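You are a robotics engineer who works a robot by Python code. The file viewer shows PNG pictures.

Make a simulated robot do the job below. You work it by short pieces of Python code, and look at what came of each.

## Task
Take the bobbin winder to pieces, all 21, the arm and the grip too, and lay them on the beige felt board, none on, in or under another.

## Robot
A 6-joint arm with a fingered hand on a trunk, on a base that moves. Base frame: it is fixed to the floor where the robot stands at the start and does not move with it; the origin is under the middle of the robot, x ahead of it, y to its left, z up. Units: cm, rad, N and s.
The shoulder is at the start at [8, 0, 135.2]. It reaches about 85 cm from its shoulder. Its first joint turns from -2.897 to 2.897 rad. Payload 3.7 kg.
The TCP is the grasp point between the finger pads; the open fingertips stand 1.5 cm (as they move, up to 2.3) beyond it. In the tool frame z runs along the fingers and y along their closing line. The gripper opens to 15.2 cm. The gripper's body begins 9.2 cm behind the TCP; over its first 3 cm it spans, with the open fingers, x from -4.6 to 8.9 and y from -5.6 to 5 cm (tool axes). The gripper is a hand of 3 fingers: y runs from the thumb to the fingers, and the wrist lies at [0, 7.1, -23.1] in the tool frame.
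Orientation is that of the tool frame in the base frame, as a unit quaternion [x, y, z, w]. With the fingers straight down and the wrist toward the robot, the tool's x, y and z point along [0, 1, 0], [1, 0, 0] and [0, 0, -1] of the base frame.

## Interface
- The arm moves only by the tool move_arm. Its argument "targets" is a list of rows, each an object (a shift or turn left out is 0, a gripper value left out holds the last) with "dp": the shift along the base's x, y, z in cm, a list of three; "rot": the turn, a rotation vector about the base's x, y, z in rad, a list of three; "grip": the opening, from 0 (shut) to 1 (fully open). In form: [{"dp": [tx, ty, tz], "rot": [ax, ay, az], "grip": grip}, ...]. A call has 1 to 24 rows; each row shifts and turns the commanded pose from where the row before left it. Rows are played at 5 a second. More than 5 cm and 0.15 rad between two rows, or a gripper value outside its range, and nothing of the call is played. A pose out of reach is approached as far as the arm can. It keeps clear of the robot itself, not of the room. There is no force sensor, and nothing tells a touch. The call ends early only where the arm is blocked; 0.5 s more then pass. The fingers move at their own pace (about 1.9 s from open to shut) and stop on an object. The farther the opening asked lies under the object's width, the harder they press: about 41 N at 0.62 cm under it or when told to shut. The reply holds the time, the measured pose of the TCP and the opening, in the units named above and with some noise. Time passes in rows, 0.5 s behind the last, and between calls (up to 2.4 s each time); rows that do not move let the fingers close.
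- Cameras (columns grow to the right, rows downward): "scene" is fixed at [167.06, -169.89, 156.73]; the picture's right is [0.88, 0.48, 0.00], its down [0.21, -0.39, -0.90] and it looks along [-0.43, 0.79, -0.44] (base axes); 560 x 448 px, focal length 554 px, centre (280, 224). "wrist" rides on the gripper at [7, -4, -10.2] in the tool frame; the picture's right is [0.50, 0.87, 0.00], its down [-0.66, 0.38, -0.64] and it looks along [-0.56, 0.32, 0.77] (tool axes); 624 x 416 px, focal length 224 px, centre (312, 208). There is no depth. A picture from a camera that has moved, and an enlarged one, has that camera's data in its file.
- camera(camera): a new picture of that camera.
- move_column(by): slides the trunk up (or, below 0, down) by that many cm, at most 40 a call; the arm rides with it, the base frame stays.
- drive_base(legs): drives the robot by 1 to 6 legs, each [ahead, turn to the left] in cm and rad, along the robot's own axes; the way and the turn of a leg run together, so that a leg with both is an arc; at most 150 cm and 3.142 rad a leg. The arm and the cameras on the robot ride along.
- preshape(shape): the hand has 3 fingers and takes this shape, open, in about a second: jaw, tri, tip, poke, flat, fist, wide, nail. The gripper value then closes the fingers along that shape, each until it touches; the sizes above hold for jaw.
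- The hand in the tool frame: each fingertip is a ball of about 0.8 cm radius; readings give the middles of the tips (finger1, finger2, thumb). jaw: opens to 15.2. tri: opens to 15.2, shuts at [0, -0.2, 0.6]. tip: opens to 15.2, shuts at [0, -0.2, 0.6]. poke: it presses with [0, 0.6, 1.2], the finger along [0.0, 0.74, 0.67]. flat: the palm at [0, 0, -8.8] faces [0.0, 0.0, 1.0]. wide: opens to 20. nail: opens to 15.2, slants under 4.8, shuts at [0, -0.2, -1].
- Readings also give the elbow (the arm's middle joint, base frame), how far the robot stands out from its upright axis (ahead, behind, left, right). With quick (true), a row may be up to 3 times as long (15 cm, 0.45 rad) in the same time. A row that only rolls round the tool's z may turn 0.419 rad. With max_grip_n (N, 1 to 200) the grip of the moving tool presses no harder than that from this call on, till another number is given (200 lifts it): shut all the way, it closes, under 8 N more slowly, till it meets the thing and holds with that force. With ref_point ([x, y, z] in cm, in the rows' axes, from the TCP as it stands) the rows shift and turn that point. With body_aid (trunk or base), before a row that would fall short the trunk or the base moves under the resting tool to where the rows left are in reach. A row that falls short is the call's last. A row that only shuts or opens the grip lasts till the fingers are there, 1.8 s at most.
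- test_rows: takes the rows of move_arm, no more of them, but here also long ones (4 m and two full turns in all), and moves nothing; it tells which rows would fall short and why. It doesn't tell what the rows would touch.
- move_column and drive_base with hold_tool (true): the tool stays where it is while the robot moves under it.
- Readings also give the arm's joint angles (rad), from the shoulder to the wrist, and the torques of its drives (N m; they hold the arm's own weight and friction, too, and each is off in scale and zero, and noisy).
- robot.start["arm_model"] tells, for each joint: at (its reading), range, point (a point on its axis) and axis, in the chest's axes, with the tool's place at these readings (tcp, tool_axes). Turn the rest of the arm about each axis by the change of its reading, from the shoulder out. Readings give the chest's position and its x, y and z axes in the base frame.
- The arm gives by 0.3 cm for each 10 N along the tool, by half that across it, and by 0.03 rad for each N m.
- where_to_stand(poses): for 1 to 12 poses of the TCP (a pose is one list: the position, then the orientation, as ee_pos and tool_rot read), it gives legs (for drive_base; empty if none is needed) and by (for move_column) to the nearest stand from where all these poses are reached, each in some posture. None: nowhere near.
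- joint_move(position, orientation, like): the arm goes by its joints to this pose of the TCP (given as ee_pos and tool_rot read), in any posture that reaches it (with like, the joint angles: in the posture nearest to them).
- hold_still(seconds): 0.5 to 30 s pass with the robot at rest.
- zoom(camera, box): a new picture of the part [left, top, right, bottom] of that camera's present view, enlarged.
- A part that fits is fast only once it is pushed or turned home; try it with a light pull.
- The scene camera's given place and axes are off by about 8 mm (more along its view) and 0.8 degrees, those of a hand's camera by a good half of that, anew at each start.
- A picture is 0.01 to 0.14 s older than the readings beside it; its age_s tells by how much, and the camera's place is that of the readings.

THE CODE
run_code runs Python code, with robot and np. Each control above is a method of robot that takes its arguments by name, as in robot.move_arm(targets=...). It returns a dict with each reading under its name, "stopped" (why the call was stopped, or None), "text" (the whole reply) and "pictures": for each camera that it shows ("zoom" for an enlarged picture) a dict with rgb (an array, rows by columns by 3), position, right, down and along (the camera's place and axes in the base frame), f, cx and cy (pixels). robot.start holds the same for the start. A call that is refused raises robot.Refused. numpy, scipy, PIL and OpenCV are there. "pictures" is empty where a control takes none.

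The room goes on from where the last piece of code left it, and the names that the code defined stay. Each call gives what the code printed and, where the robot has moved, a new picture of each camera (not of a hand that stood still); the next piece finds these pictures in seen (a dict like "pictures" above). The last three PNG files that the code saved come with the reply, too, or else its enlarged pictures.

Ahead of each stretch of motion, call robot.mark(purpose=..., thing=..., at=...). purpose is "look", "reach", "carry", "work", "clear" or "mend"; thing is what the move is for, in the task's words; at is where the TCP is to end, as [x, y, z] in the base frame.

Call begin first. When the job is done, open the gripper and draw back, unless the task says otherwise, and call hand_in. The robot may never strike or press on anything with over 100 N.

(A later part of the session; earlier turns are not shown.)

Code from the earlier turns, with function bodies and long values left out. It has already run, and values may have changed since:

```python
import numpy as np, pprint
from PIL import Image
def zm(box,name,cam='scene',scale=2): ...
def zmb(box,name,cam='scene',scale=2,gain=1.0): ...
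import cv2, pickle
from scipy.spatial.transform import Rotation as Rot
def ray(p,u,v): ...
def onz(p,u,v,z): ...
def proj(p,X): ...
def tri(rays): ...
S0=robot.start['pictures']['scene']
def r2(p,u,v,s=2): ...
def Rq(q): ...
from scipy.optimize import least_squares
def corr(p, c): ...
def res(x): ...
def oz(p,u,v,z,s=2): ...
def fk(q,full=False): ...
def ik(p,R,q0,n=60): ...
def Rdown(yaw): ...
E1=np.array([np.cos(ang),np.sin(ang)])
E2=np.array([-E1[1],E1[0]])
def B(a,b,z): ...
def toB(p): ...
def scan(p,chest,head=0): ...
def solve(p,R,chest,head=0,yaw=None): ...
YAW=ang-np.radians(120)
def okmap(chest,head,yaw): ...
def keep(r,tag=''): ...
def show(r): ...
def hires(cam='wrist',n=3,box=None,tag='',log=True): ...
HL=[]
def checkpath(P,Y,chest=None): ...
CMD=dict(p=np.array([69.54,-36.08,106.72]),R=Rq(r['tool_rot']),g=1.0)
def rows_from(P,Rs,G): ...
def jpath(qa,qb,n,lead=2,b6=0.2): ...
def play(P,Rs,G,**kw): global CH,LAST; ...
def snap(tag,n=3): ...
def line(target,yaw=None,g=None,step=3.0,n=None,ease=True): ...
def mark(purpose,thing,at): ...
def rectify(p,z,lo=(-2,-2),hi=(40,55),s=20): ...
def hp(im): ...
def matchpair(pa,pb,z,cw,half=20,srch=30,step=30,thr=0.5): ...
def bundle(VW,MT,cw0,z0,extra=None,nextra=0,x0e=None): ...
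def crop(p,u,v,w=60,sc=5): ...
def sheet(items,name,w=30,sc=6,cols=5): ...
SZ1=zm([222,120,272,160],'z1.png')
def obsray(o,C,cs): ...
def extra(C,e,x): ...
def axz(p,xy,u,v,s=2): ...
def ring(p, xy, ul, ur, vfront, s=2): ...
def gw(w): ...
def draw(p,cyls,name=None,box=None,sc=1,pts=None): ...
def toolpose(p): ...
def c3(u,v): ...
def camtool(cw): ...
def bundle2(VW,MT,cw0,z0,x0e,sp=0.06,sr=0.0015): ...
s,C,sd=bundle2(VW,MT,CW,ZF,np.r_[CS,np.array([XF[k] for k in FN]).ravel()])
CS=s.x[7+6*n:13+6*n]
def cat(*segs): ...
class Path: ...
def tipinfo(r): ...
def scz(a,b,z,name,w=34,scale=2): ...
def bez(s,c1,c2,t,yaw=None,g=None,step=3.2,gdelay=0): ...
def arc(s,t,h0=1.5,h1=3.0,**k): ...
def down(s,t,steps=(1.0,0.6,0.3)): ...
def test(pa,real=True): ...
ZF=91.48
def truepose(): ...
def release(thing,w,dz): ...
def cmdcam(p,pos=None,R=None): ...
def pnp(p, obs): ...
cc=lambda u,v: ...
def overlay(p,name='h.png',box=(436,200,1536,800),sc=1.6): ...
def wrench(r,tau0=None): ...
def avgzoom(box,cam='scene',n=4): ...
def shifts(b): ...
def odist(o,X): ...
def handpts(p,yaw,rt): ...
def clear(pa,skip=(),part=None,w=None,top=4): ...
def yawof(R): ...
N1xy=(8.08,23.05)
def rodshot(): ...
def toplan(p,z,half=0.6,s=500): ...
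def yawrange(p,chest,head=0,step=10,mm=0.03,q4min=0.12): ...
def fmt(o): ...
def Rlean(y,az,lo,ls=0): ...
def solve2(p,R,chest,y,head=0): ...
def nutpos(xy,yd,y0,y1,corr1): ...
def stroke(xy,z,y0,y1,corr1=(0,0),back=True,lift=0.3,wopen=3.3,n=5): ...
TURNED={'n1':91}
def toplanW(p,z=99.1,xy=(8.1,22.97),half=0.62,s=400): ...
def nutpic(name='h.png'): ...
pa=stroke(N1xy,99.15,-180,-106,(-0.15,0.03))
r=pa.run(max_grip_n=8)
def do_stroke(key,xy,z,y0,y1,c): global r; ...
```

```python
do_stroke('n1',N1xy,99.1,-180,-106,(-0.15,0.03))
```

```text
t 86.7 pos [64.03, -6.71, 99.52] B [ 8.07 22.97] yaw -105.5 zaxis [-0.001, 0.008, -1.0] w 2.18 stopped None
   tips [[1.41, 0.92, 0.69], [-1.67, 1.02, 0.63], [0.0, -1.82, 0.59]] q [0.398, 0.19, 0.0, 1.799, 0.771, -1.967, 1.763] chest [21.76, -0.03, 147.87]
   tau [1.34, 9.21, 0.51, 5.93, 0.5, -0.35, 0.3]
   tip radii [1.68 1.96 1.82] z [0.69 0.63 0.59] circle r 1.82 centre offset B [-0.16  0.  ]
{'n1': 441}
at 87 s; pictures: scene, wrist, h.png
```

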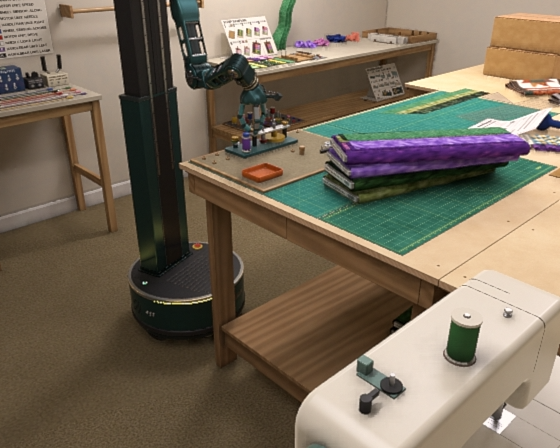

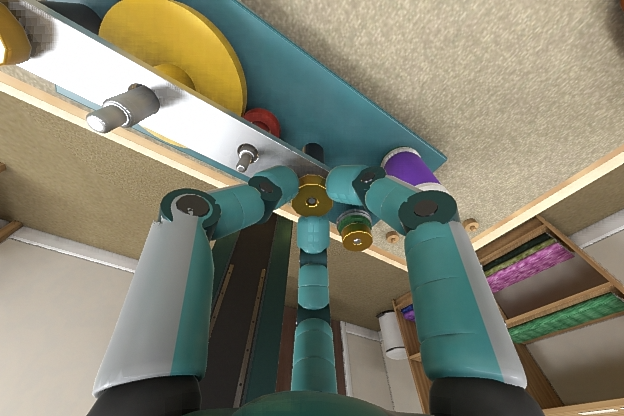

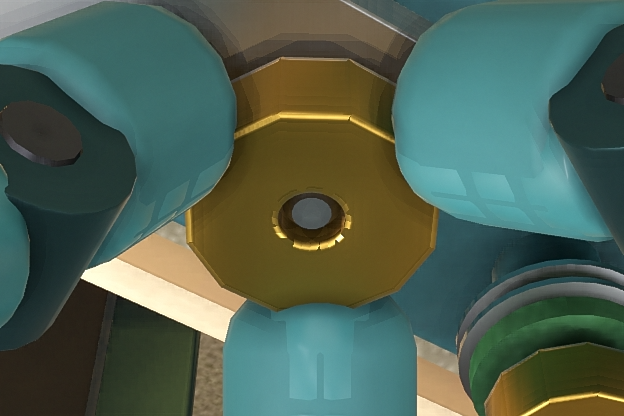

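```python
def strokes(key,xy,z,y0,y1,c,k,lift=0.3,n=5,wopen=3.3):
    global r
    for i in range(k):
        pa=stroke(xy,z+TURNED[key]/3600,y0,y1,c,lift=lift if i==k-1 else 0,n=n,wopen=wopen)
        mark('work','brass nut',pa.p)
        r=pa.run(max_grip_n=8); TURNED[key]+=y1-y0-2
        if r['stopped']: break
    show(r); tipinfo(r); nutpic(); print(TURNED)
strokes('n1',N1xy,99.1,-180,-106,(-0.15,0.03),2)
```

```text
t 96.2 pos [64.16, -6.43, 99.61] B [ 8.11 23.27] yaw -105.5 zaxis [0.002, -0.0, -1.0] w 1.93 stopped None
   tips [[1.41, 0.92, 0.69], [-1.67, 1.02, 0.63], [0.0, -1.8, 0.62]] q [0.389, 0.19, 0.0, 1.808, 0.764, -1.965, 1.772] chest [21.77, -0.0, 147.86]
   tau [1.59, 9.54, 0.42, 5.82, 0.64, -0.23, 0.14]
   tip radii [1.68 1.96 1.8 ] z [0.69 0.63 0.62] circle r 1.82 centre offset B [-0.16 -0.01]
{'n1': 585}
at 96 s; pictures: scene, wrist, h.png
```

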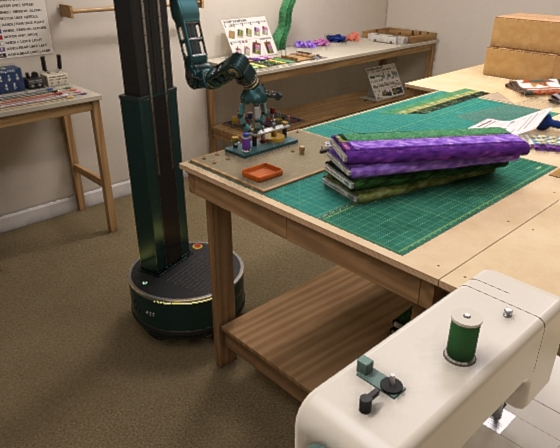

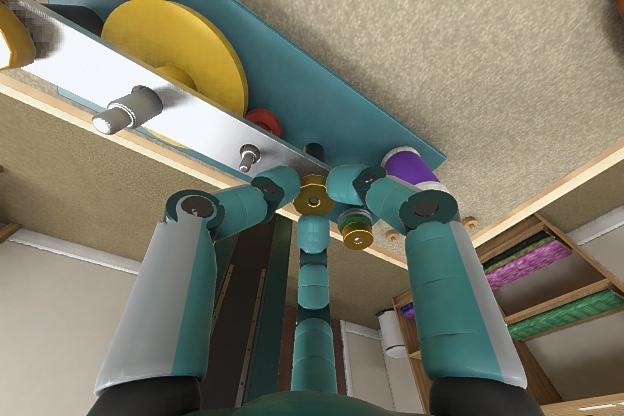

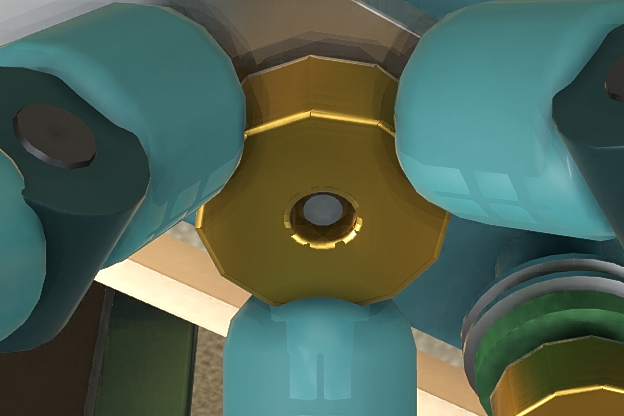

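```python
import time
t0=time.time()
strokes('n1',N1xy,99.1,-181,-105,(-0.15,0.03),2)
print(time.time()-t0)
```

```text
t 105.6 pos [64.14, -6.49, 99.58] B [ 8.11 23.21] yaw -104.6 zaxis [-0.002, 0.002, -1.0] w 1.81 stopped None
   tips [[1.63, 0.96, 0.59], [-1.63, 0.86, 0.58], [0.0, -1.83, 0.73]] q [0.391, 0.194, 0.0, 1.806, 0.771, -1.979, 1.761] chest [21.81, -0.02, 147.89]
   tau [2.0, 10.26, 0.39, 6.31, 0.31, -0.2, 0.2]
   tip radii [1.89 1.84 1.83] z [0.59 0.58 0.73] circle r 1.86 centre offset B [ 0.03 -0.02]
{'n1': 733}
30.3390109539032
at 106 s; pictures: scene, wrist, h.png
```

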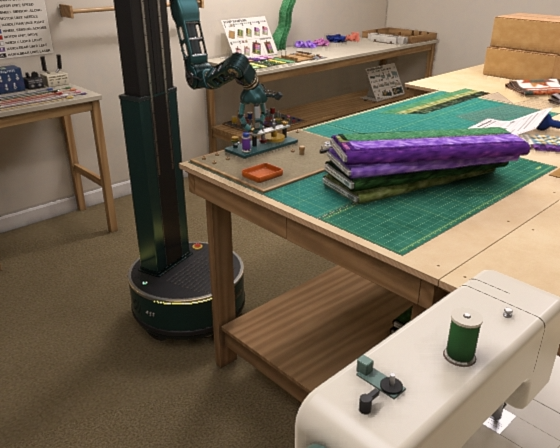

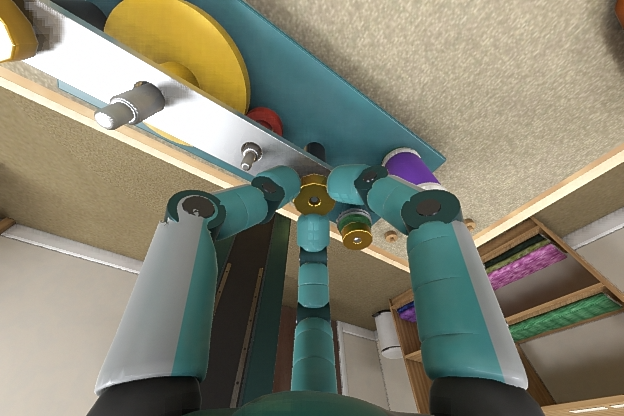

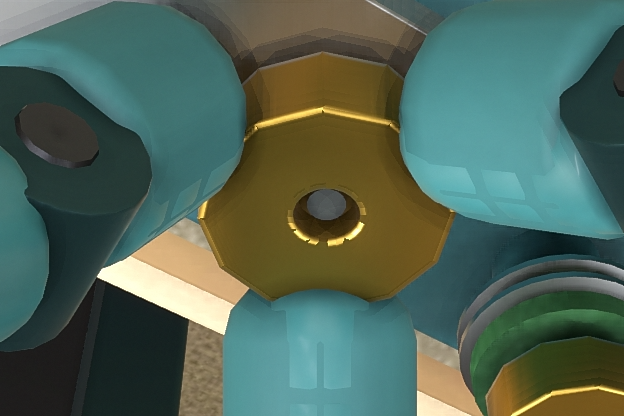

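```python
F2=np.array([-7.2,4.2,0.0])
def tcp_for_tip(xy,z,yaw):   # TCP that puts the open far finger's tip at xy
    return B(*xy,z)-Rdown(yaw)@F2
N1c=np.array([8.0,23.07])
t=tcp_for_tip(N1c+[-2.9,0],99.4,YAW)
print(toB(t))
pa=Path().grip(gw(3.3))
pa.to(B(8.0,23.07,101.6),yaw=np.radians(-113),n=1)
pa.to(B(8.6,23.07,101.9),yaw=np.radians(-121),g=1.0,n=1)
pa.to(t+[0,0,2.4],yaw=YAW,n=7).to(t+[0,0,1.0],n=1).to(t,n=2)
test(pa); clear(pa,skip=('bridge','n1','rod1'))
mark('reach','brass nut',t)
r=pa.run(); show(r)
p=snap('v7'); MODEL=[(8.10,22.95,99.3,1.3),(8.21,27.26,99.4,0.2),(8.23,32.64,101.0,0.35),(8.32,38.12,99.1,1.3),(11.15,16.55,99.58,1.2),(4.94,16.6,97.02,1.3)]
overlay(p,box=(636,500,1236,950),sc=2.4); scz(7,23,99.5,'z2.png',w=36)
```

```text
[13.44 23.11]
margins [0.03, 0.06, 0.13, 0.16, 0.19, 0.21, 0.24, 0.27, 0.3, 0.33, 0.37, 0.38, 0.4]
every row is in reach
   clearance [('wheel', (0.03, 2)), ('spindle', (0.06, 0)), ('p1', (1.62, 1)), ('cap', (1.91, 3))]
t 109.4 pos [69.26, -8.12, 99.63] B [13.48 23.11] yaw -136.4 zaxis [-0.001, 0.003, -1.0] w 15.11 stopped None
   tips [[7.34, 4.19, 0.61], [-7.29, 4.22, 0.64], [0.02, -8.5, 0.64]] q [0.361, 0.243, 0.0, 1.735, 0.623, -1.62, 2.166] chest [21.55, 0.03, 147.79]
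   tau [0.99, 8.87, 0.32, 5.56, 0.52, 0.31, 0.02]
at 109 s; pictures: scene, wrist, h.png, z2.png
```

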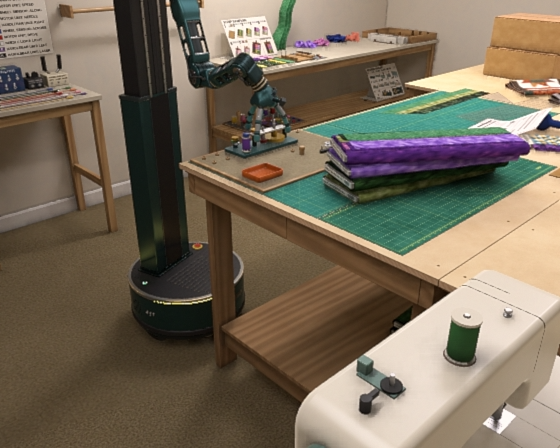

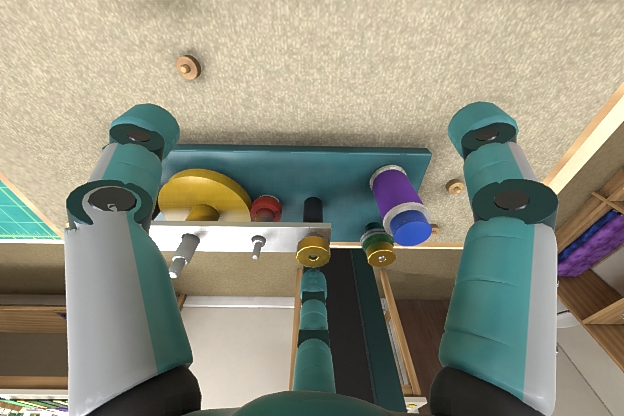

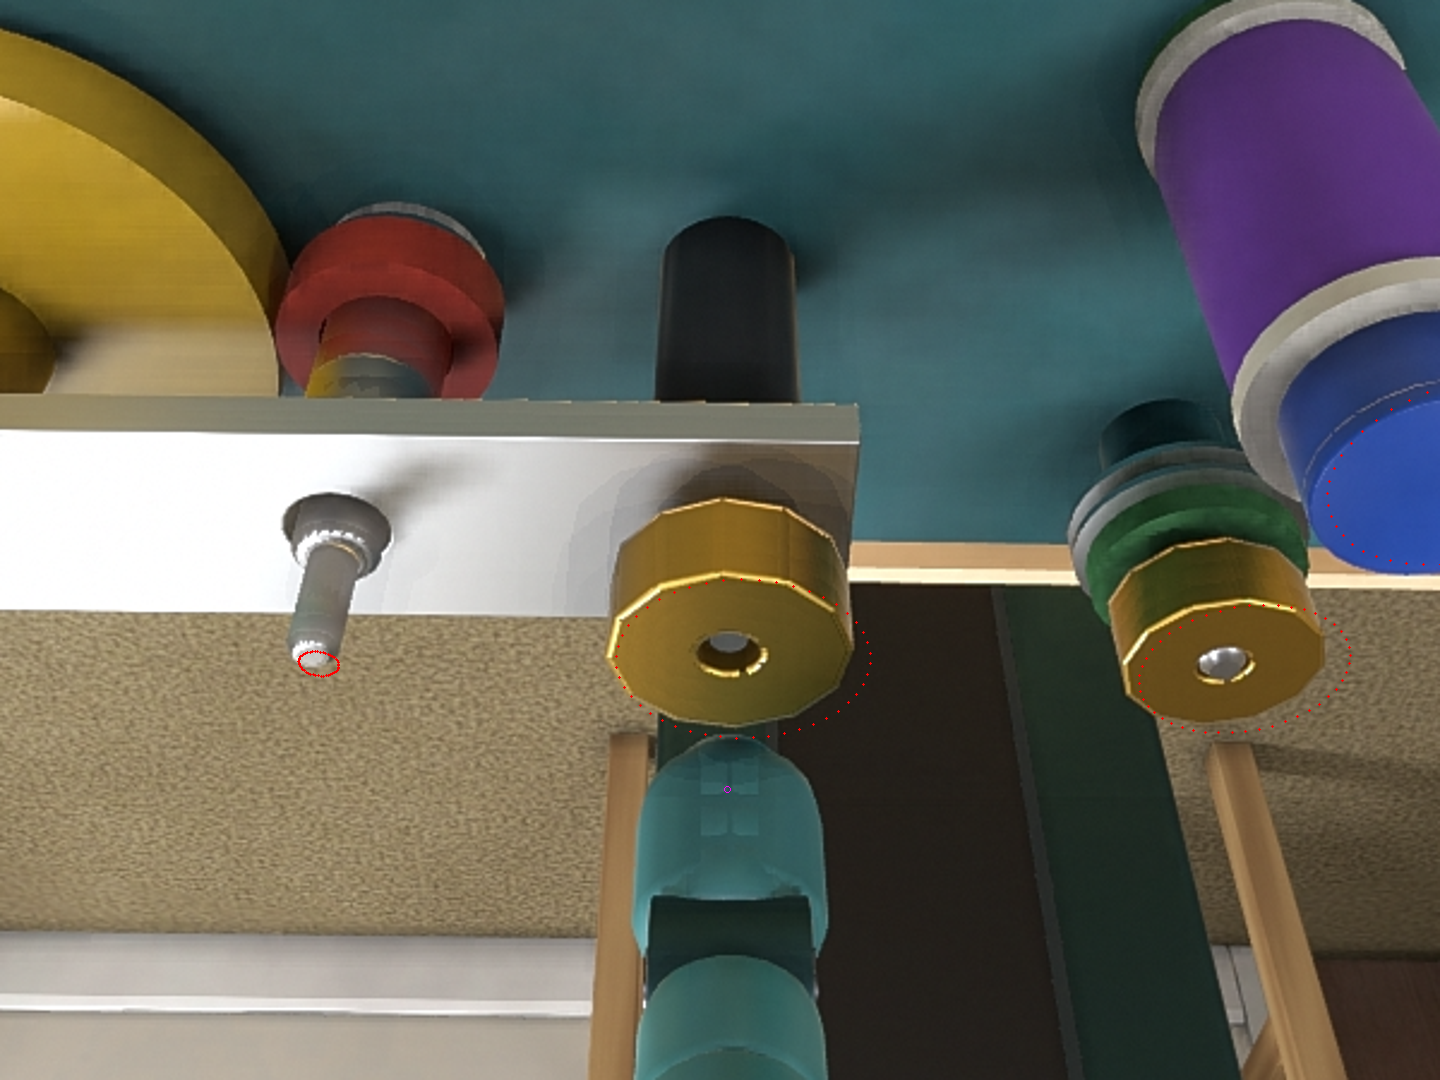

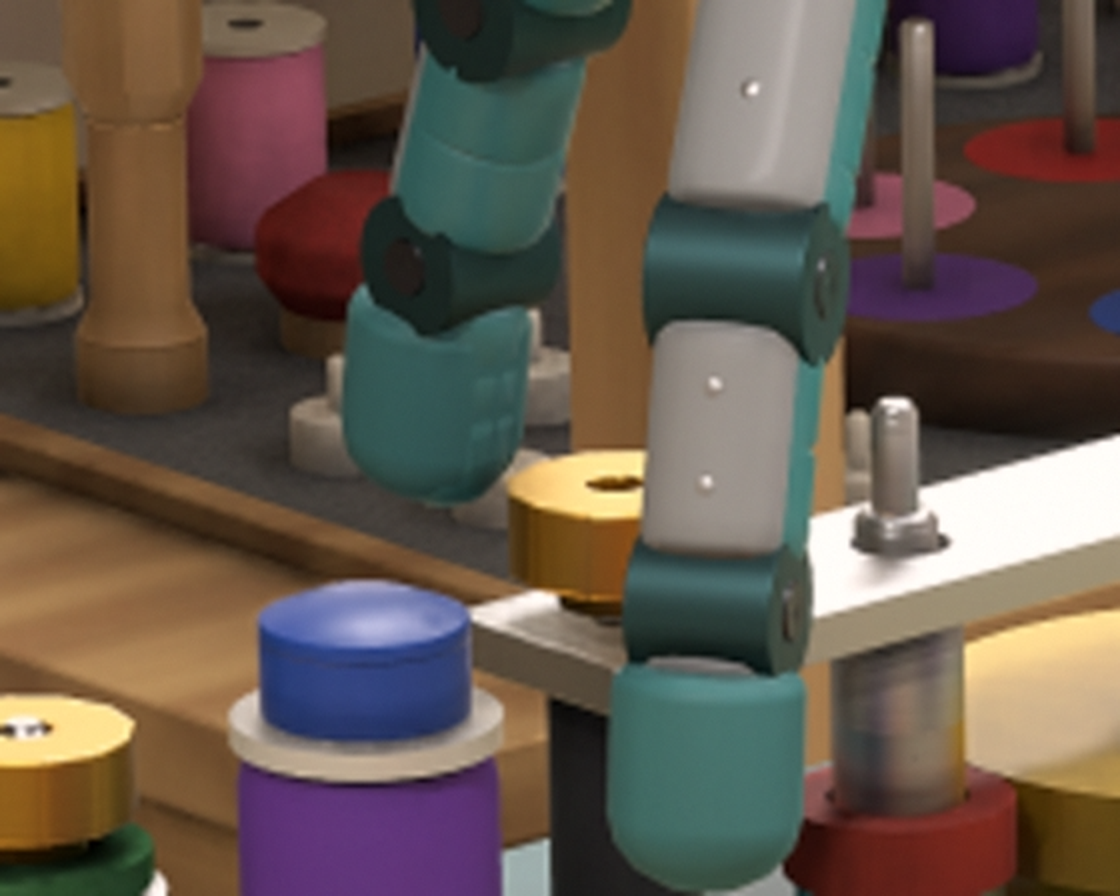

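```python
Sz=scz(7,23,99.5,'z2.png',w=36)
def online_e2(p,u,v,e2,s=2):
    o,d=ray(p,u/s,v/s); t=(e2-toB(o)[1])/(d[:2]@E2); X=o+t*d; return np.r_[toB(X),X[2]]
print('tip bottom',online_e2(Sz,437,503,22.95),'nut top centre',online_e2(Sz,616,484,22.95))
print('model',proj(Sz,np.array([B(8.1,22.95,99.3),B(8.21,27.26,99.4)]))*2)
```

```text
tip bottom [ 4.86 22.95 98.38] nut top centre [ 8.03 22.95 99.3 ]
model [[620.46 485.43]
 [901.34 405.92]]
at 109 s; pictures: z2.png
```

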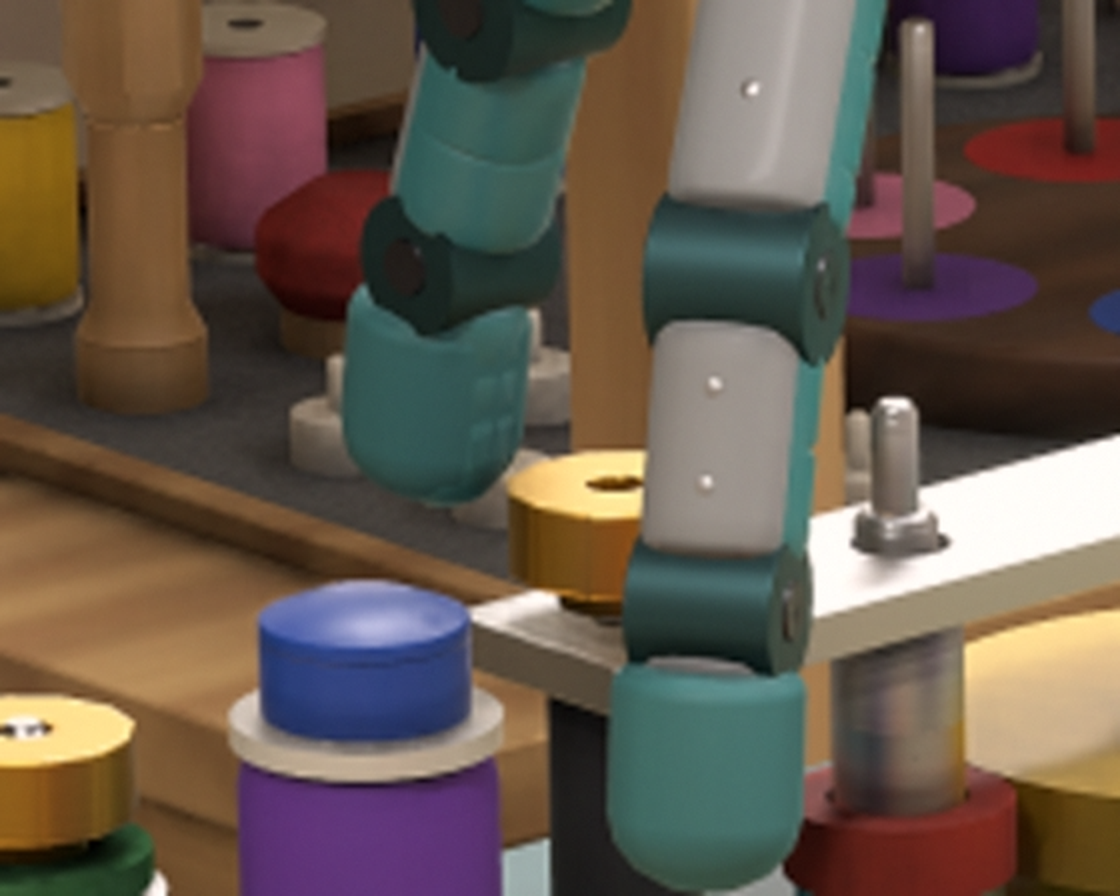

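```python
def orbit(c,z,k,rad=1.9,a0=180,n=12,enter=True,rise=0.14):
    pa=Path(); c=np.array(c)
    if enter: pa.to(tcp_for_tip(c+2.3*np.array([np.cos(np.radians(a0)),np.sin(np.radians(a0))]),z,YAW),n=1)
    for i in range(1,int(round(k*n))+1):
        a=np.radians(a0)+2*np.pi*i/n
        pa.to(tcp_for_tip(c+rad*np.array([np.cos(a),np.sin(a)]),z+rise*i/n,YAW),n=1)
    return pa
def nutview(xy,z,name='h.png',w=40):
    c=cmdcam(dict(cmd=CMD['p'],cmdR=CMD['R'],f=223.5,cx=312,cy=208)); u,v=proj(c,B(*xy,z))
    q=avgzoom([u-w/2,v-w/3,u+w/2,v+w/3],cam='wrist',n=1); q.update(cmd=CMD['p'].copy(),cmdR=CMD['R'].copy())
    return q
Na=nutview((8.1,22.95),99.2)
N1c=np.array([8.2,23.07])
pa=orbit(N1c,99.05,1); test(pa)
mark('work','brass nut',pa.p); r=pa.run(); show(r); tipinfo(r)
Nb=nutview((8.1,22.95),99.2)
Image.fromarray(np.hstack([Na['rgb'],Nb['rgb']])).save('h.png')
Sz=scz(7,23,99.5,'z2.png',w=36); shifts(avgzoom([222,120,272,160],n=1)['rgb'])
```

```text
margins [0.42, 0.41, 0.41, 0.42, 0.44, 0.46, 0.47, 0.48, 0.48, 0.47, 0.45, 0.43, 0.42]
every row is in reach
t 112.6 pos [70.42, -8.58, 99.57] B [14.72 23.  ] yaw -136.3 zaxis [-0.001, 0.003, -1.0] w 15.12 stopped None
   tips [[7.34, 4.19, 0.61], [-7.54, 4.29, 0.46], [0.02, -8.5, 0.64]] q [0.363, 0.274, 0.0, 1.686, 0.623, -1.606, 2.155] chest [21.54, 0.07, 147.79]
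   tau [0.37, 10.33, 0.54, 5.39, 0.45, 0.4, 0.03]
   tip radii [8.45 8.68 8.5 ] z [0.61 0.46 0.64] circle r 8.54 centre offset B [-0.13  0.03]
   base [-1.88 -0.23]   pillar [-0.3   0.06]   tn [-1.9  -0.37]   peg [-1.59 -0.42]
at 113 s; pictures: scene, wrist, h.png, z2.png
```

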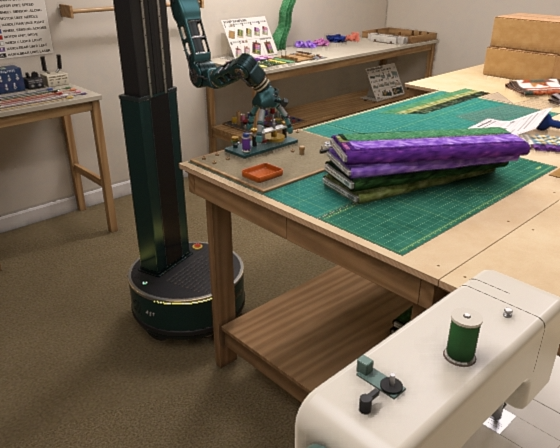

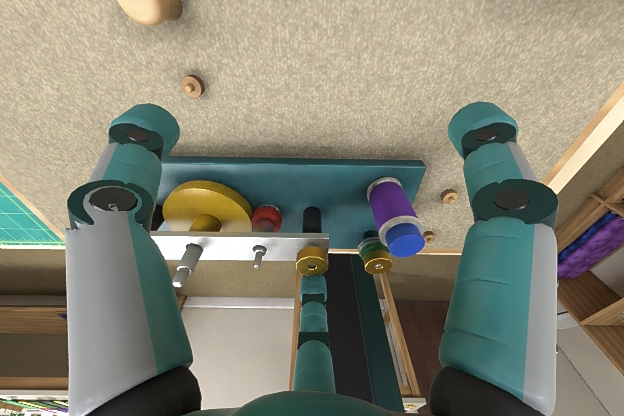

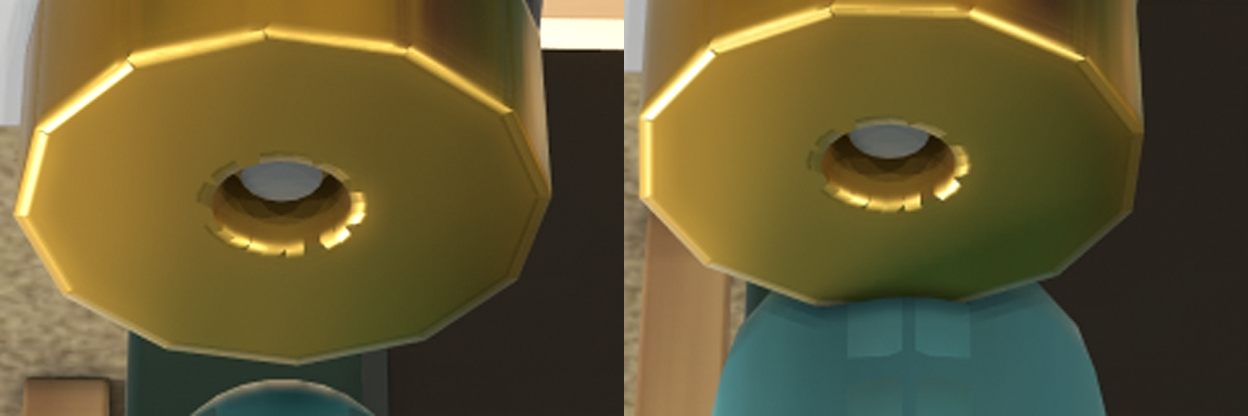

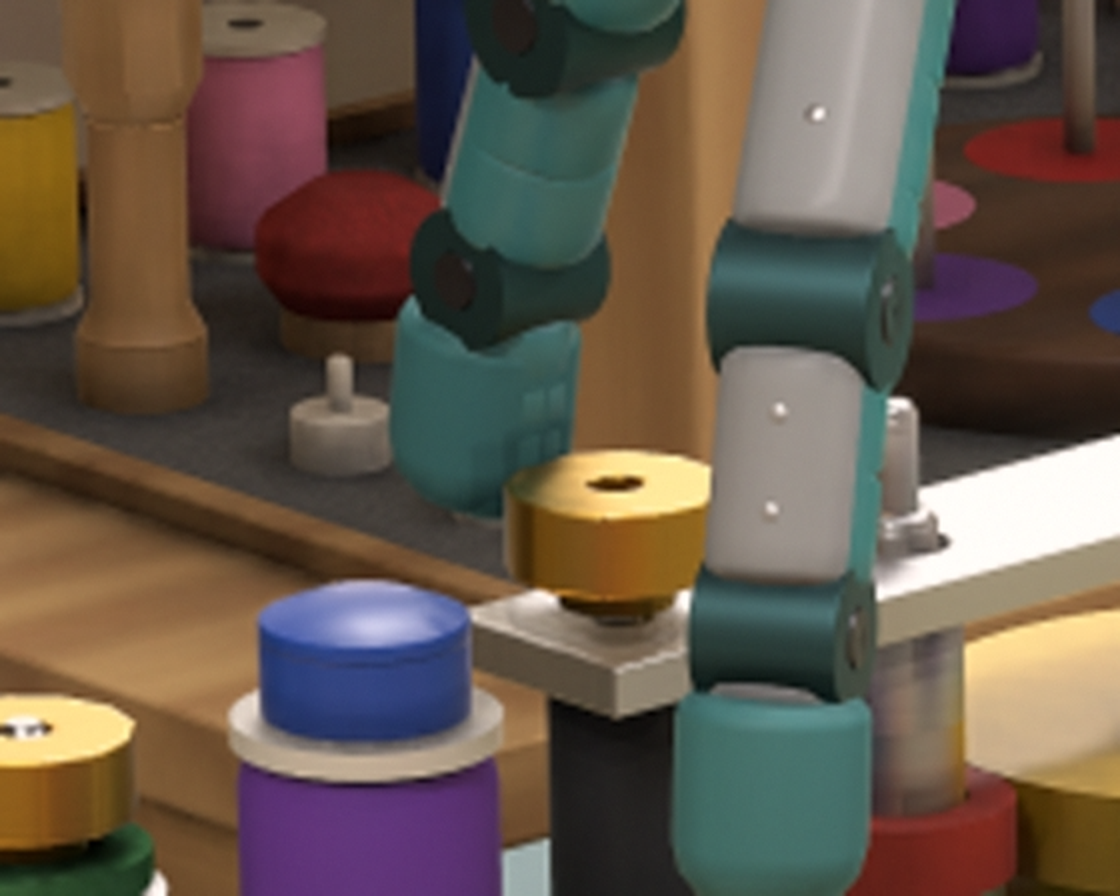

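```python
REF=[C[2],C[3],C[4]]
RR=[]
for c in REF:
    im,_,_=rectify(c,ZF); RR.append(hp(im))
def locate(p,verbose=True,half=18,srch=16,step=30):
    c=cmdcam(p); im,U,V=rectify(c,ZF); h,m=hp(im); obs=[]
    for hr,mr in RR:
        for i in range(half+srch,im.shape[0]-half-srch,step):
            for j in range(half+srch,im.shape[1]-half-srch,step):
                if m[i-half:i+half+1,j-half:j+half+1].mean()<0.95 or mr[i-half:i+half+1,j-half:j+half+1].mean()<0.9: continue
                cc_=cv2.matchTemplate(hr[i-half-srch:i+half+srch+1,j-half-srch:j+half+srch+1],h[i-half:i+half+1,j-half:j+half+1],cv2.TM_CCOEFF_NORMED)
                k,l=np.unravel_index(cc_.argmax(),cc_.shape)
                if cc_[k,l]<0.6 or k in(0,2*srch) or l in(0,2*srch): continue
                dk=0.5*(cc_[k-1,l]-cc_[k+1,l])/(cc_[k-1,l]-2*cc_[k,l]+cc_[k+1,l]); dl=0.5*(cc_[k,l-1]-cc_[k,l+1])/(cc_[k,l-1]-2*cc_[k,l]+cc_[k,l+1])
                obs.append(np.r_[B(-2+(i+k-srch+dk)/20,-2+(j+l-srch+dl)/20,ZF),U[i,j],V[i,j]])
    obs=np.array(obs)
    if len(obs)<8: print('   locate: few matches',len(obs)); return None
    def res(x):
        c=cmdcam(p,p['cmd']+x[:3],Rot.from_rotvec(x[3:]).as_matrix()@p['cmdR'])
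        return np.r_[((proj(c,obs[:,:3])-obs[:,3:])/0.7).ravel(),x[:3]/0.4,x[3:]/0.006]
    s=least_squares(res,np.zeros(6),loss='soft_l1'); x=s.x
    p['true']=p['cmd']+x[:3]; p['trueR']=Rot.from_rotvec(x[3:]).as_matrix()@p['cmdR']
    if verbose: print('   locate',p.get('tag'),'n',len(obs),'shift B',np.array([x[:2]@E1,x[:2]@E2,x[2]]),'rot',np.degrees(x[3:]),'rms %.2f'%np.sqrt(np.median(s.fun[:-6]**2)))
    return x
def truecam(p): return cmdcam(p,p['true'],p['trueR']) if 'true' in p else cmdcam(p)
p=snap('v8')
for q in HL[4:]: locate(q)
b=avgzoom([222,120,272,160])['rgb']; a=SZ1['rgb']
g=lambda im:cv2.cvtColor(im,cv2.COLOR_RGB2GRAY).astype(np.float32)
Image.fromarray(np.hstack([a[80:200,300:420],b[80:200,300:420]])).resize((1680,840),Image.BICUBIC).save('h.png')
```

```text
locate v4 n 289 shift B [ 0.14 -0.07  0.16] rot [-0.19 -0.04  0.22] rms 0.11
   locate v5 n 226 shift B [-0.06 -0.17  0.06] rot [-0.02 -0.12  0.26] rms 0.09
   locate v6 n 158 shift B [ 0.19 -0.2  -0.01] rot [ 0.05 -0.1   0.13] rms 0.12
   locate v7 n 281 shift B [ 0.18 -0.15  0.27] rot [0.22 0.16 0.22] rms 0.12
   locate v8 n 290 shift B [ 0.12 -0.23  0.46] rot [0.21 0.11 0.25] rms 0.12
at 113 s; pictures: h.png
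```

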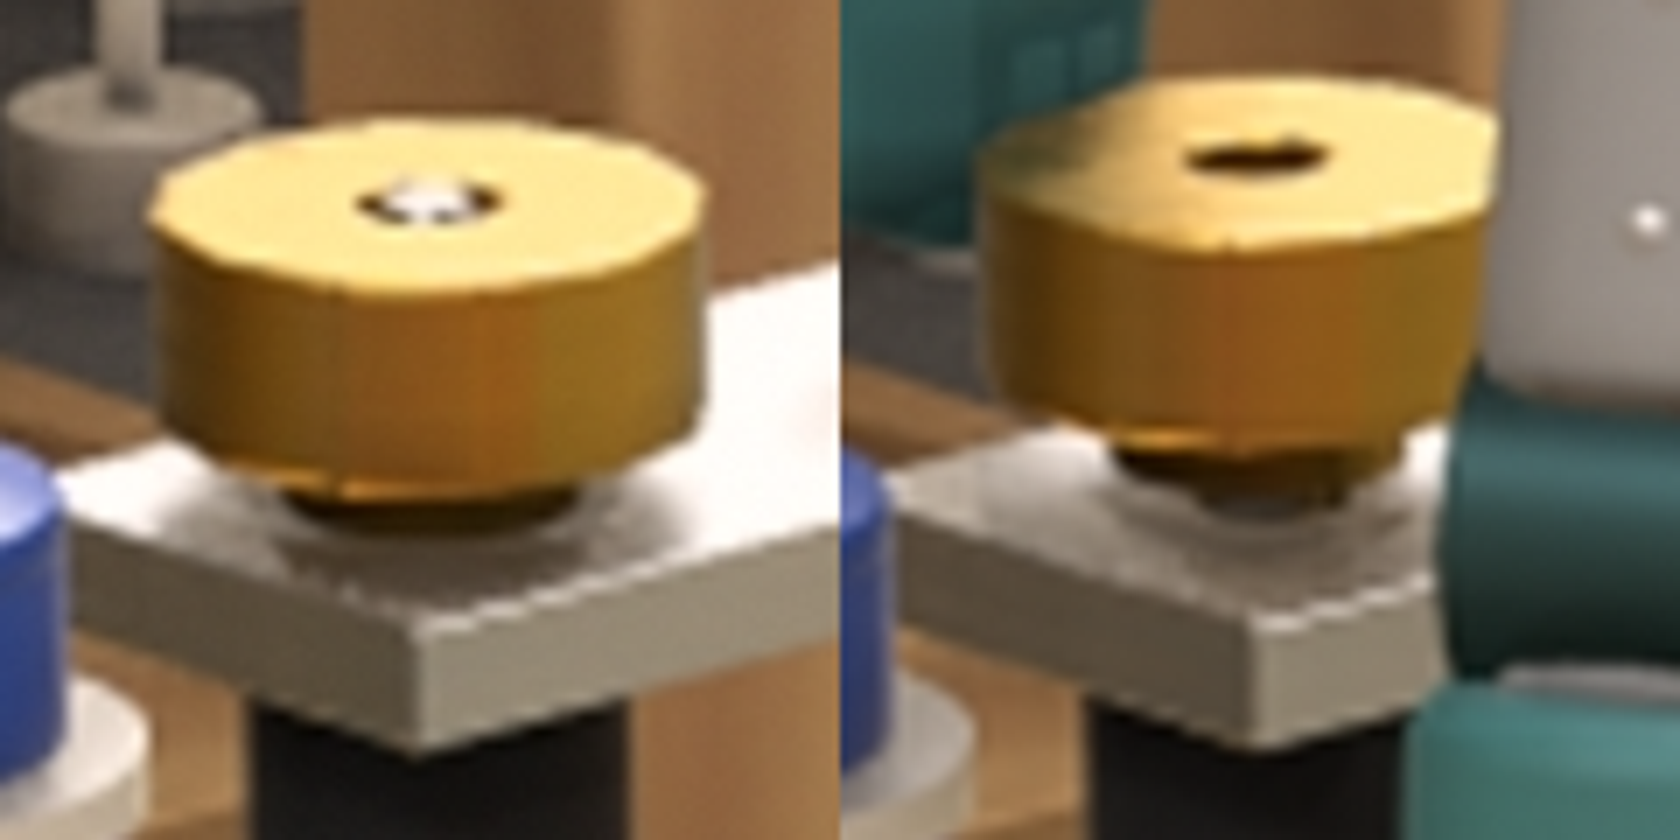

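```python
N1c=np.array([8.15,23.12])
pa=orbit(N1c,98.88,1,rad=1.65,rise=0.05)
mark('work','brass nut',pa.p); r=pa.run(max_grip_n=30); show(r); tipinfo(r)
Nc=nutview((8.1,22.95),99.2)
Image.fromarray(np.hstack([Nb['rgb'],Nc['rgb']])).save('h.png')
Sz=scz(7,23,99.5,'z2.png',w=36); shifts(avgzoom([222,120,272,160],n=1)['rgb'])
```

```text
t 115.7 pos [70.72, -8.37, 99.06] B [14.95 23.29] yaw -136.5 zaxis [0.002, 0.004, -1.0] w 15.12 stopped None
   tips [[7.34, 4.19, 0.61], [-7.79, 4.54, 0.43], [0.02, -8.5, 0.64]] q [0.353, 0.278, 0.0, 1.66, 0.618, -1.581, 2.152] chest [21.53, -0.01, 147.79]
   tau [0.59, 10.43, 0.34, 5.18, 0.47, 0.4, -0.05]
   tip radii [8.45 9.02 8.5 ] z [0.61 0.43 0.64] circle r 8.66 centre offset B [-0.36  0.03]
   base [-1.88 -0.23]   pillar [-0.21  0.04]   tn [-1.84 -0.35]   peg [-1.54 -0.41]
at 116 s; pictures: scene, wrist, h.png, z2.png
```

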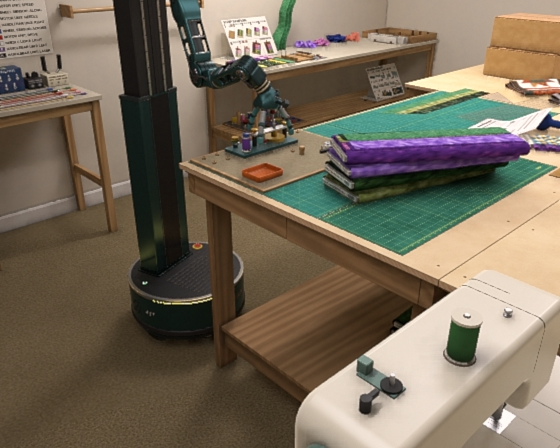

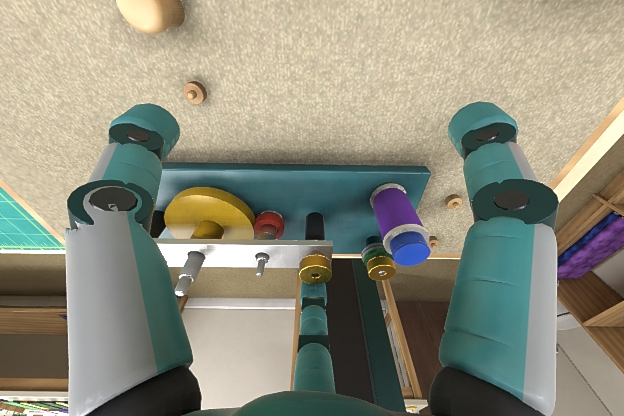

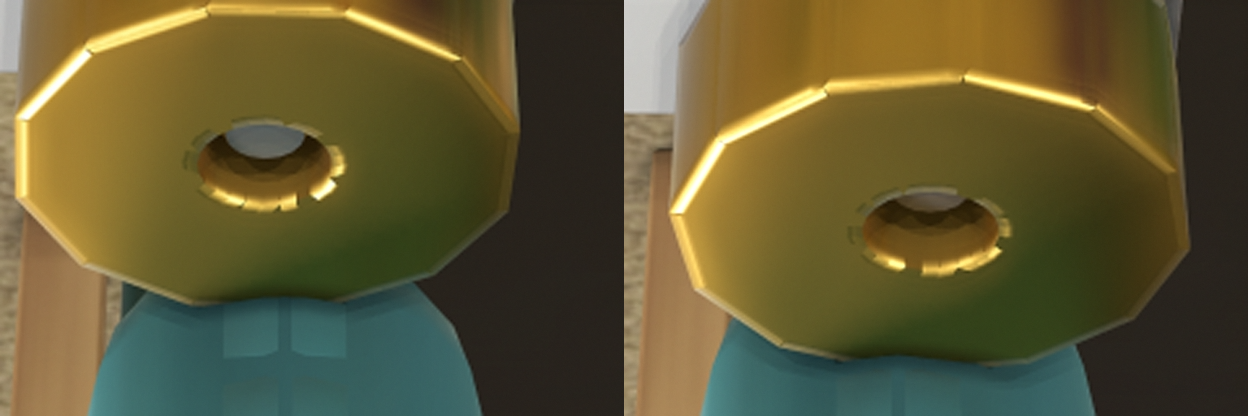

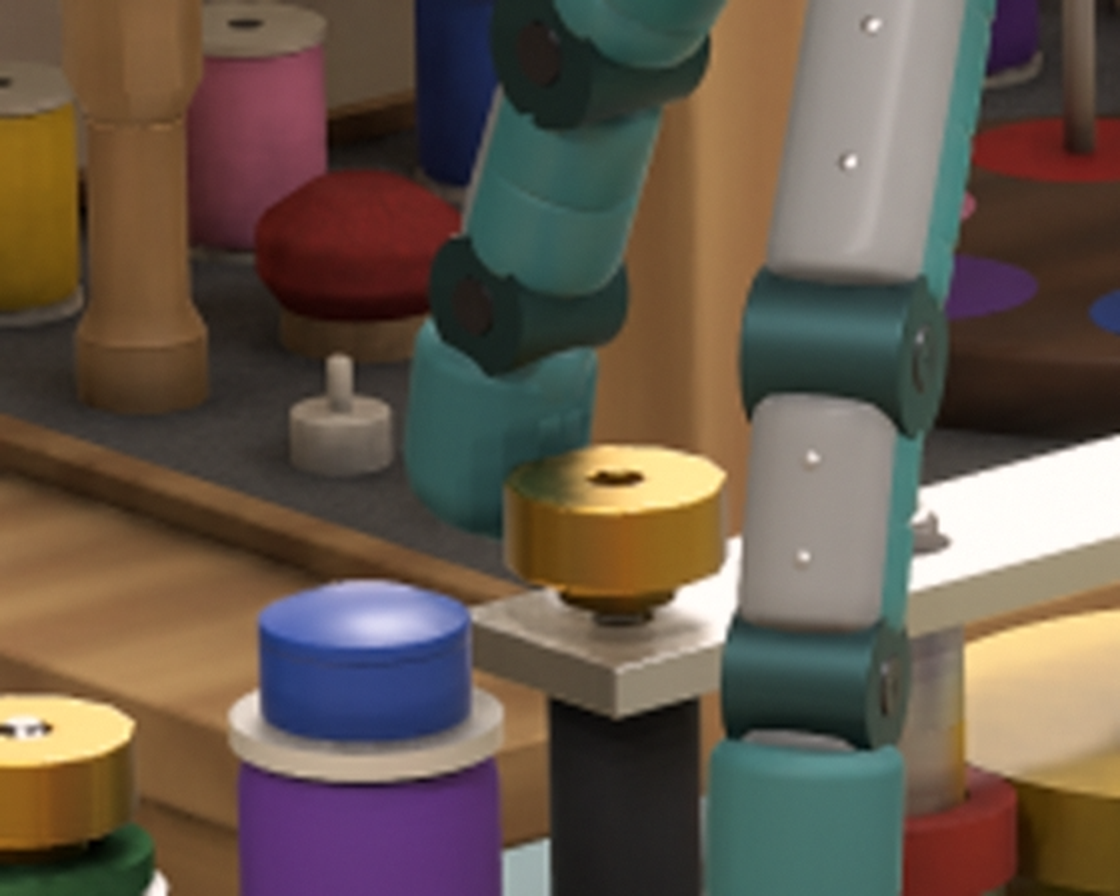

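```python
def orbit(c,z,k,ra=1.45,rb=1.6,a0=180,n=12,rise=0.1):
    pa=Path(); c=np.array(c)
    for i in range(1,int(round(k*n))+1):
        a=np.radians(a0)+2*np.pi*i/n
        pa.to(tcp_for_tip(c+np.array([ra*np.cos(a),rb*np.sin(a)]),z+rise*i/n,YAW),n=1)
    return pa
def nuttop(xy,z0=99.1):
    # height of the nut's top, from the far edge of its bright top face in the scene zoom
    uv=proj(corr(S0,CS),B(*xy,z0)); box=[round(uv[0])-17,round(uv[1])-14,round(uv[0])+18,round(uv[1])+14]
    q=corr(avgzoom(box,n=2),CS); return q
pa=orbit(N1c,98.95,2)
mark('work','brass nut',pa.p); r=pa.run(); show(r); tipinfo(r)
Nd=nutview((8.1,22.95),99.3)
Image.fromarray(np.hstack([Nc['rgb'],Nd['rgb']])).save('h.png')
Sz=scz(7,23,99.5,'z2.png',w=36); b=avgzoom([222,120,272,160],n=1)['rgb']; shifts(b)
g=lambda im:cv2.cvtColor(im,cv2.COLOR_RGB2GRAY).astype(np.float32)[20:110,0:230]
print('background',cv2.findTransformECC(g(SZ1['rgb']),g(b),np.eye(2,3,dtype=np.float32),cv2.MOTION_TRANSLATION)[1][:,2])
```

```text
t 121.0 pos [70.69, -8.71, 99.55] B [15.02 22.96] yaw -136.5 zaxis [0.003, 0.001, -1.0] w 15.19 stopped None
   tips [[7.34, 4.19, 0.61], [-7.79, 4.54, 0.43], [0.02, -8.5, 0.64]] q [0.358, 0.283, 0.0, 1.672, 0.616, -1.597, 2.155] chest [21.54, 0.07, 147.79]
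   tau [0.24, 10.79, 0.68, 5.21, 0.47, 0.56, -0.03]
   tip radii [8.45 9.02 8.5 ] z [0.61 0.43 0.64] circle r 8.66 centre offset B [-0.36  0.03]
   base [-1.89 -0.21]   pillar [-0.26  0.03]   tn [-1.86 -0.33]   peg [-1.55 -0.39]
background [-0.05 -0.03]
at 121 s; pictures: scene, wrist, h.png, z2.png
```

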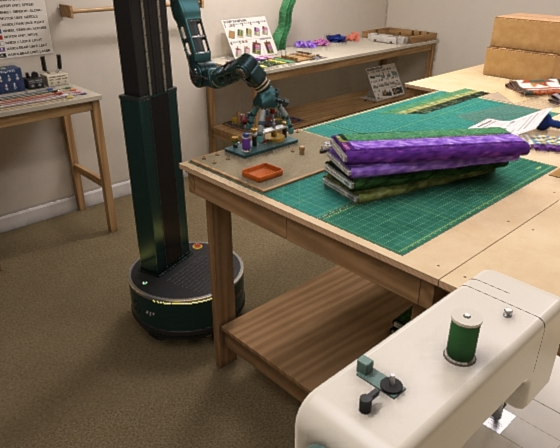

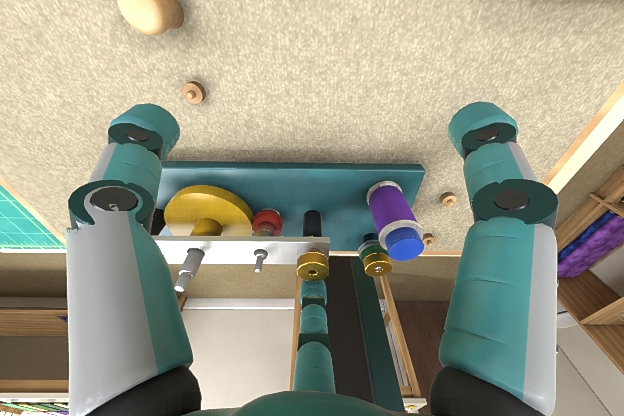

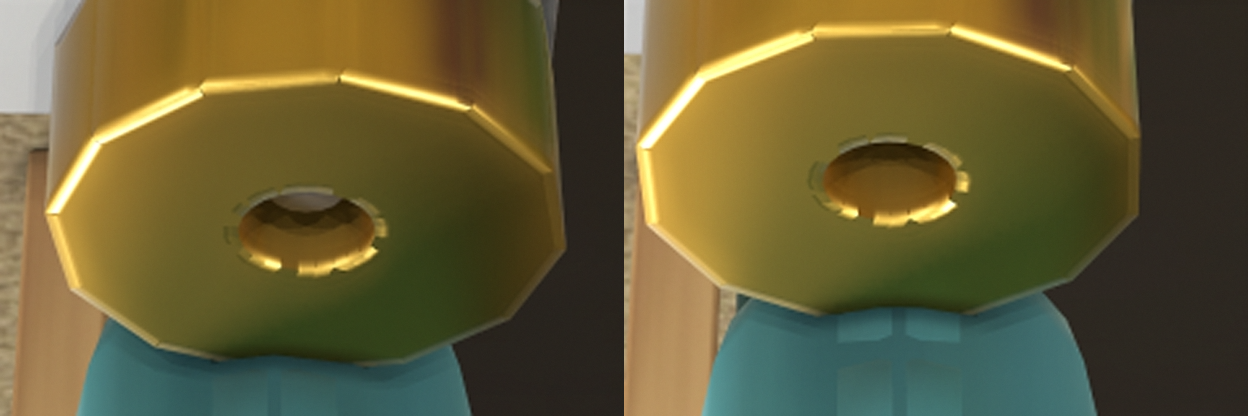

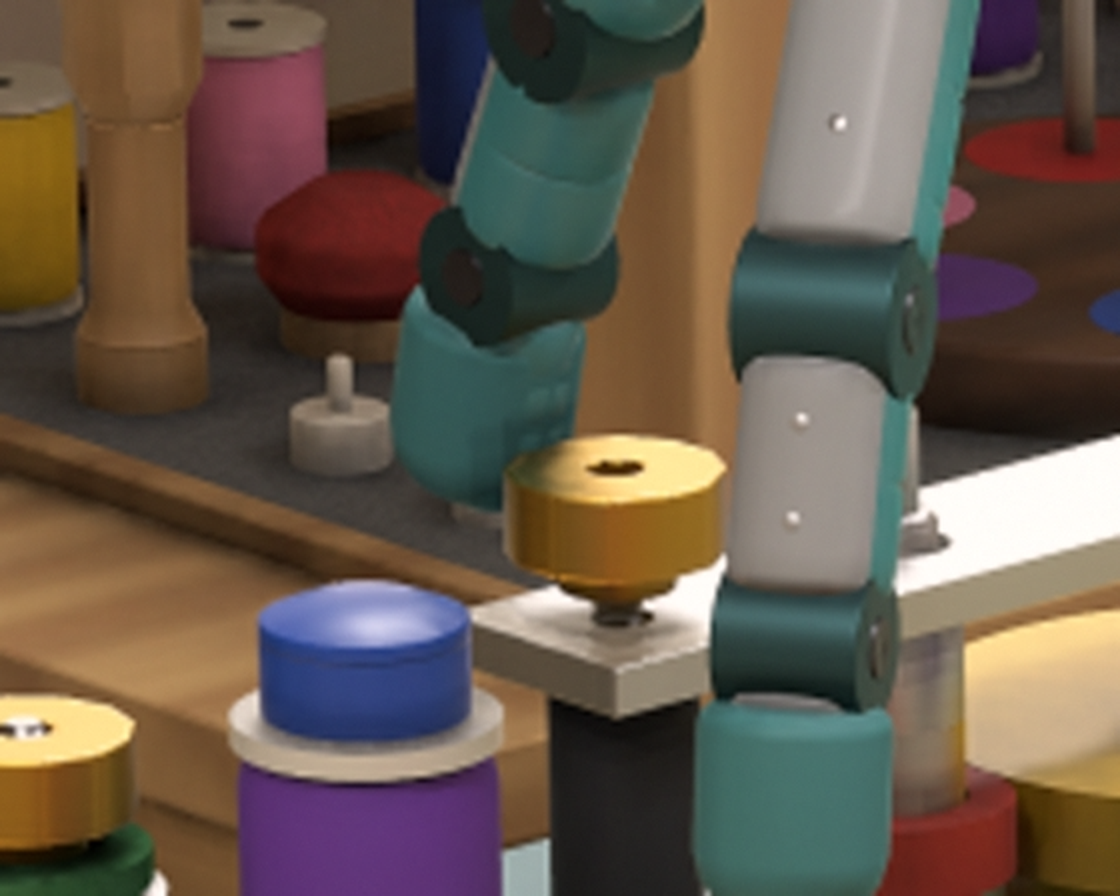

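```python
def topz(q,xy,zlo=98.8,zhi=101):
    # fit: height at which the outline of the top face matches the picture's edges
    g=cv2.GaussianBlur(q['rgb'].astype(np.float32),(0,0),0.8).sum(2); gy=cv2.Sobel(g,cv2.CV_32F,0,1)
    o=q['position'][:2]-B(*xy,0)[:2]; a0=np.arctan2(o[1],o[0]); th=np.linspace(-0.7,0.7,15); zs=np.arange(zlo,zhi,0.005); sc=[]
    for z in zs:
        s=0
        for off,sg in((0,-1),(np.pi,1)):
            uv=proj(q,B(*xy,z)+1.27*np.c_[np.cos(a0+off+th),np.sin(a0+off+th),0*th])-0.5
            s+=sg*cv2.remap(gy,uv[None,:,0].astype(np.float32),uv[None,:,1].astype(np.float32),cv2.INTER_LINEAR).mean()
        sc.append(s)
    return round(float(zs[np.argmax(sc)]),3)
print('start',topz(corr(SZ1,CS),(8.1,22.95)),'now',topz(nuttop((8.1,22.95)),(8.1,22.95)))
for k in range(2):
    pa=orbit(N1c,99.05+0.05*k,1,rise=0.05)
    mark('work','brass nut',pa.p); r=pa.run()
    q=nuttop((8.1,22.95)); print(topz(q,(8.1,22.95)),r['ee_pos'])
Ne=nutview((8.1,22.95),99.4)
Image.fromarray(np.hstack([Nd['rgb'],Ne['rgb']])).save('h.png')
Sz=scz(7,23,99.5,'z2.png',w=36); shifts(avgzoom([222,120,272,160],n=1)['rgb'])
```

```text
start 99.1 now 99.49
99.49 [70.51, -8.56, 99.35]
99.44 [70.92, -8.36, 99.29]
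   base [-1.77 -0.17]   pillar [-0.21  0.12]   tn [-1.83 -0.31]   peg [-1.47 -0.38]
at 127 s; pictures: scene, wrist, h.png, z2.png
```

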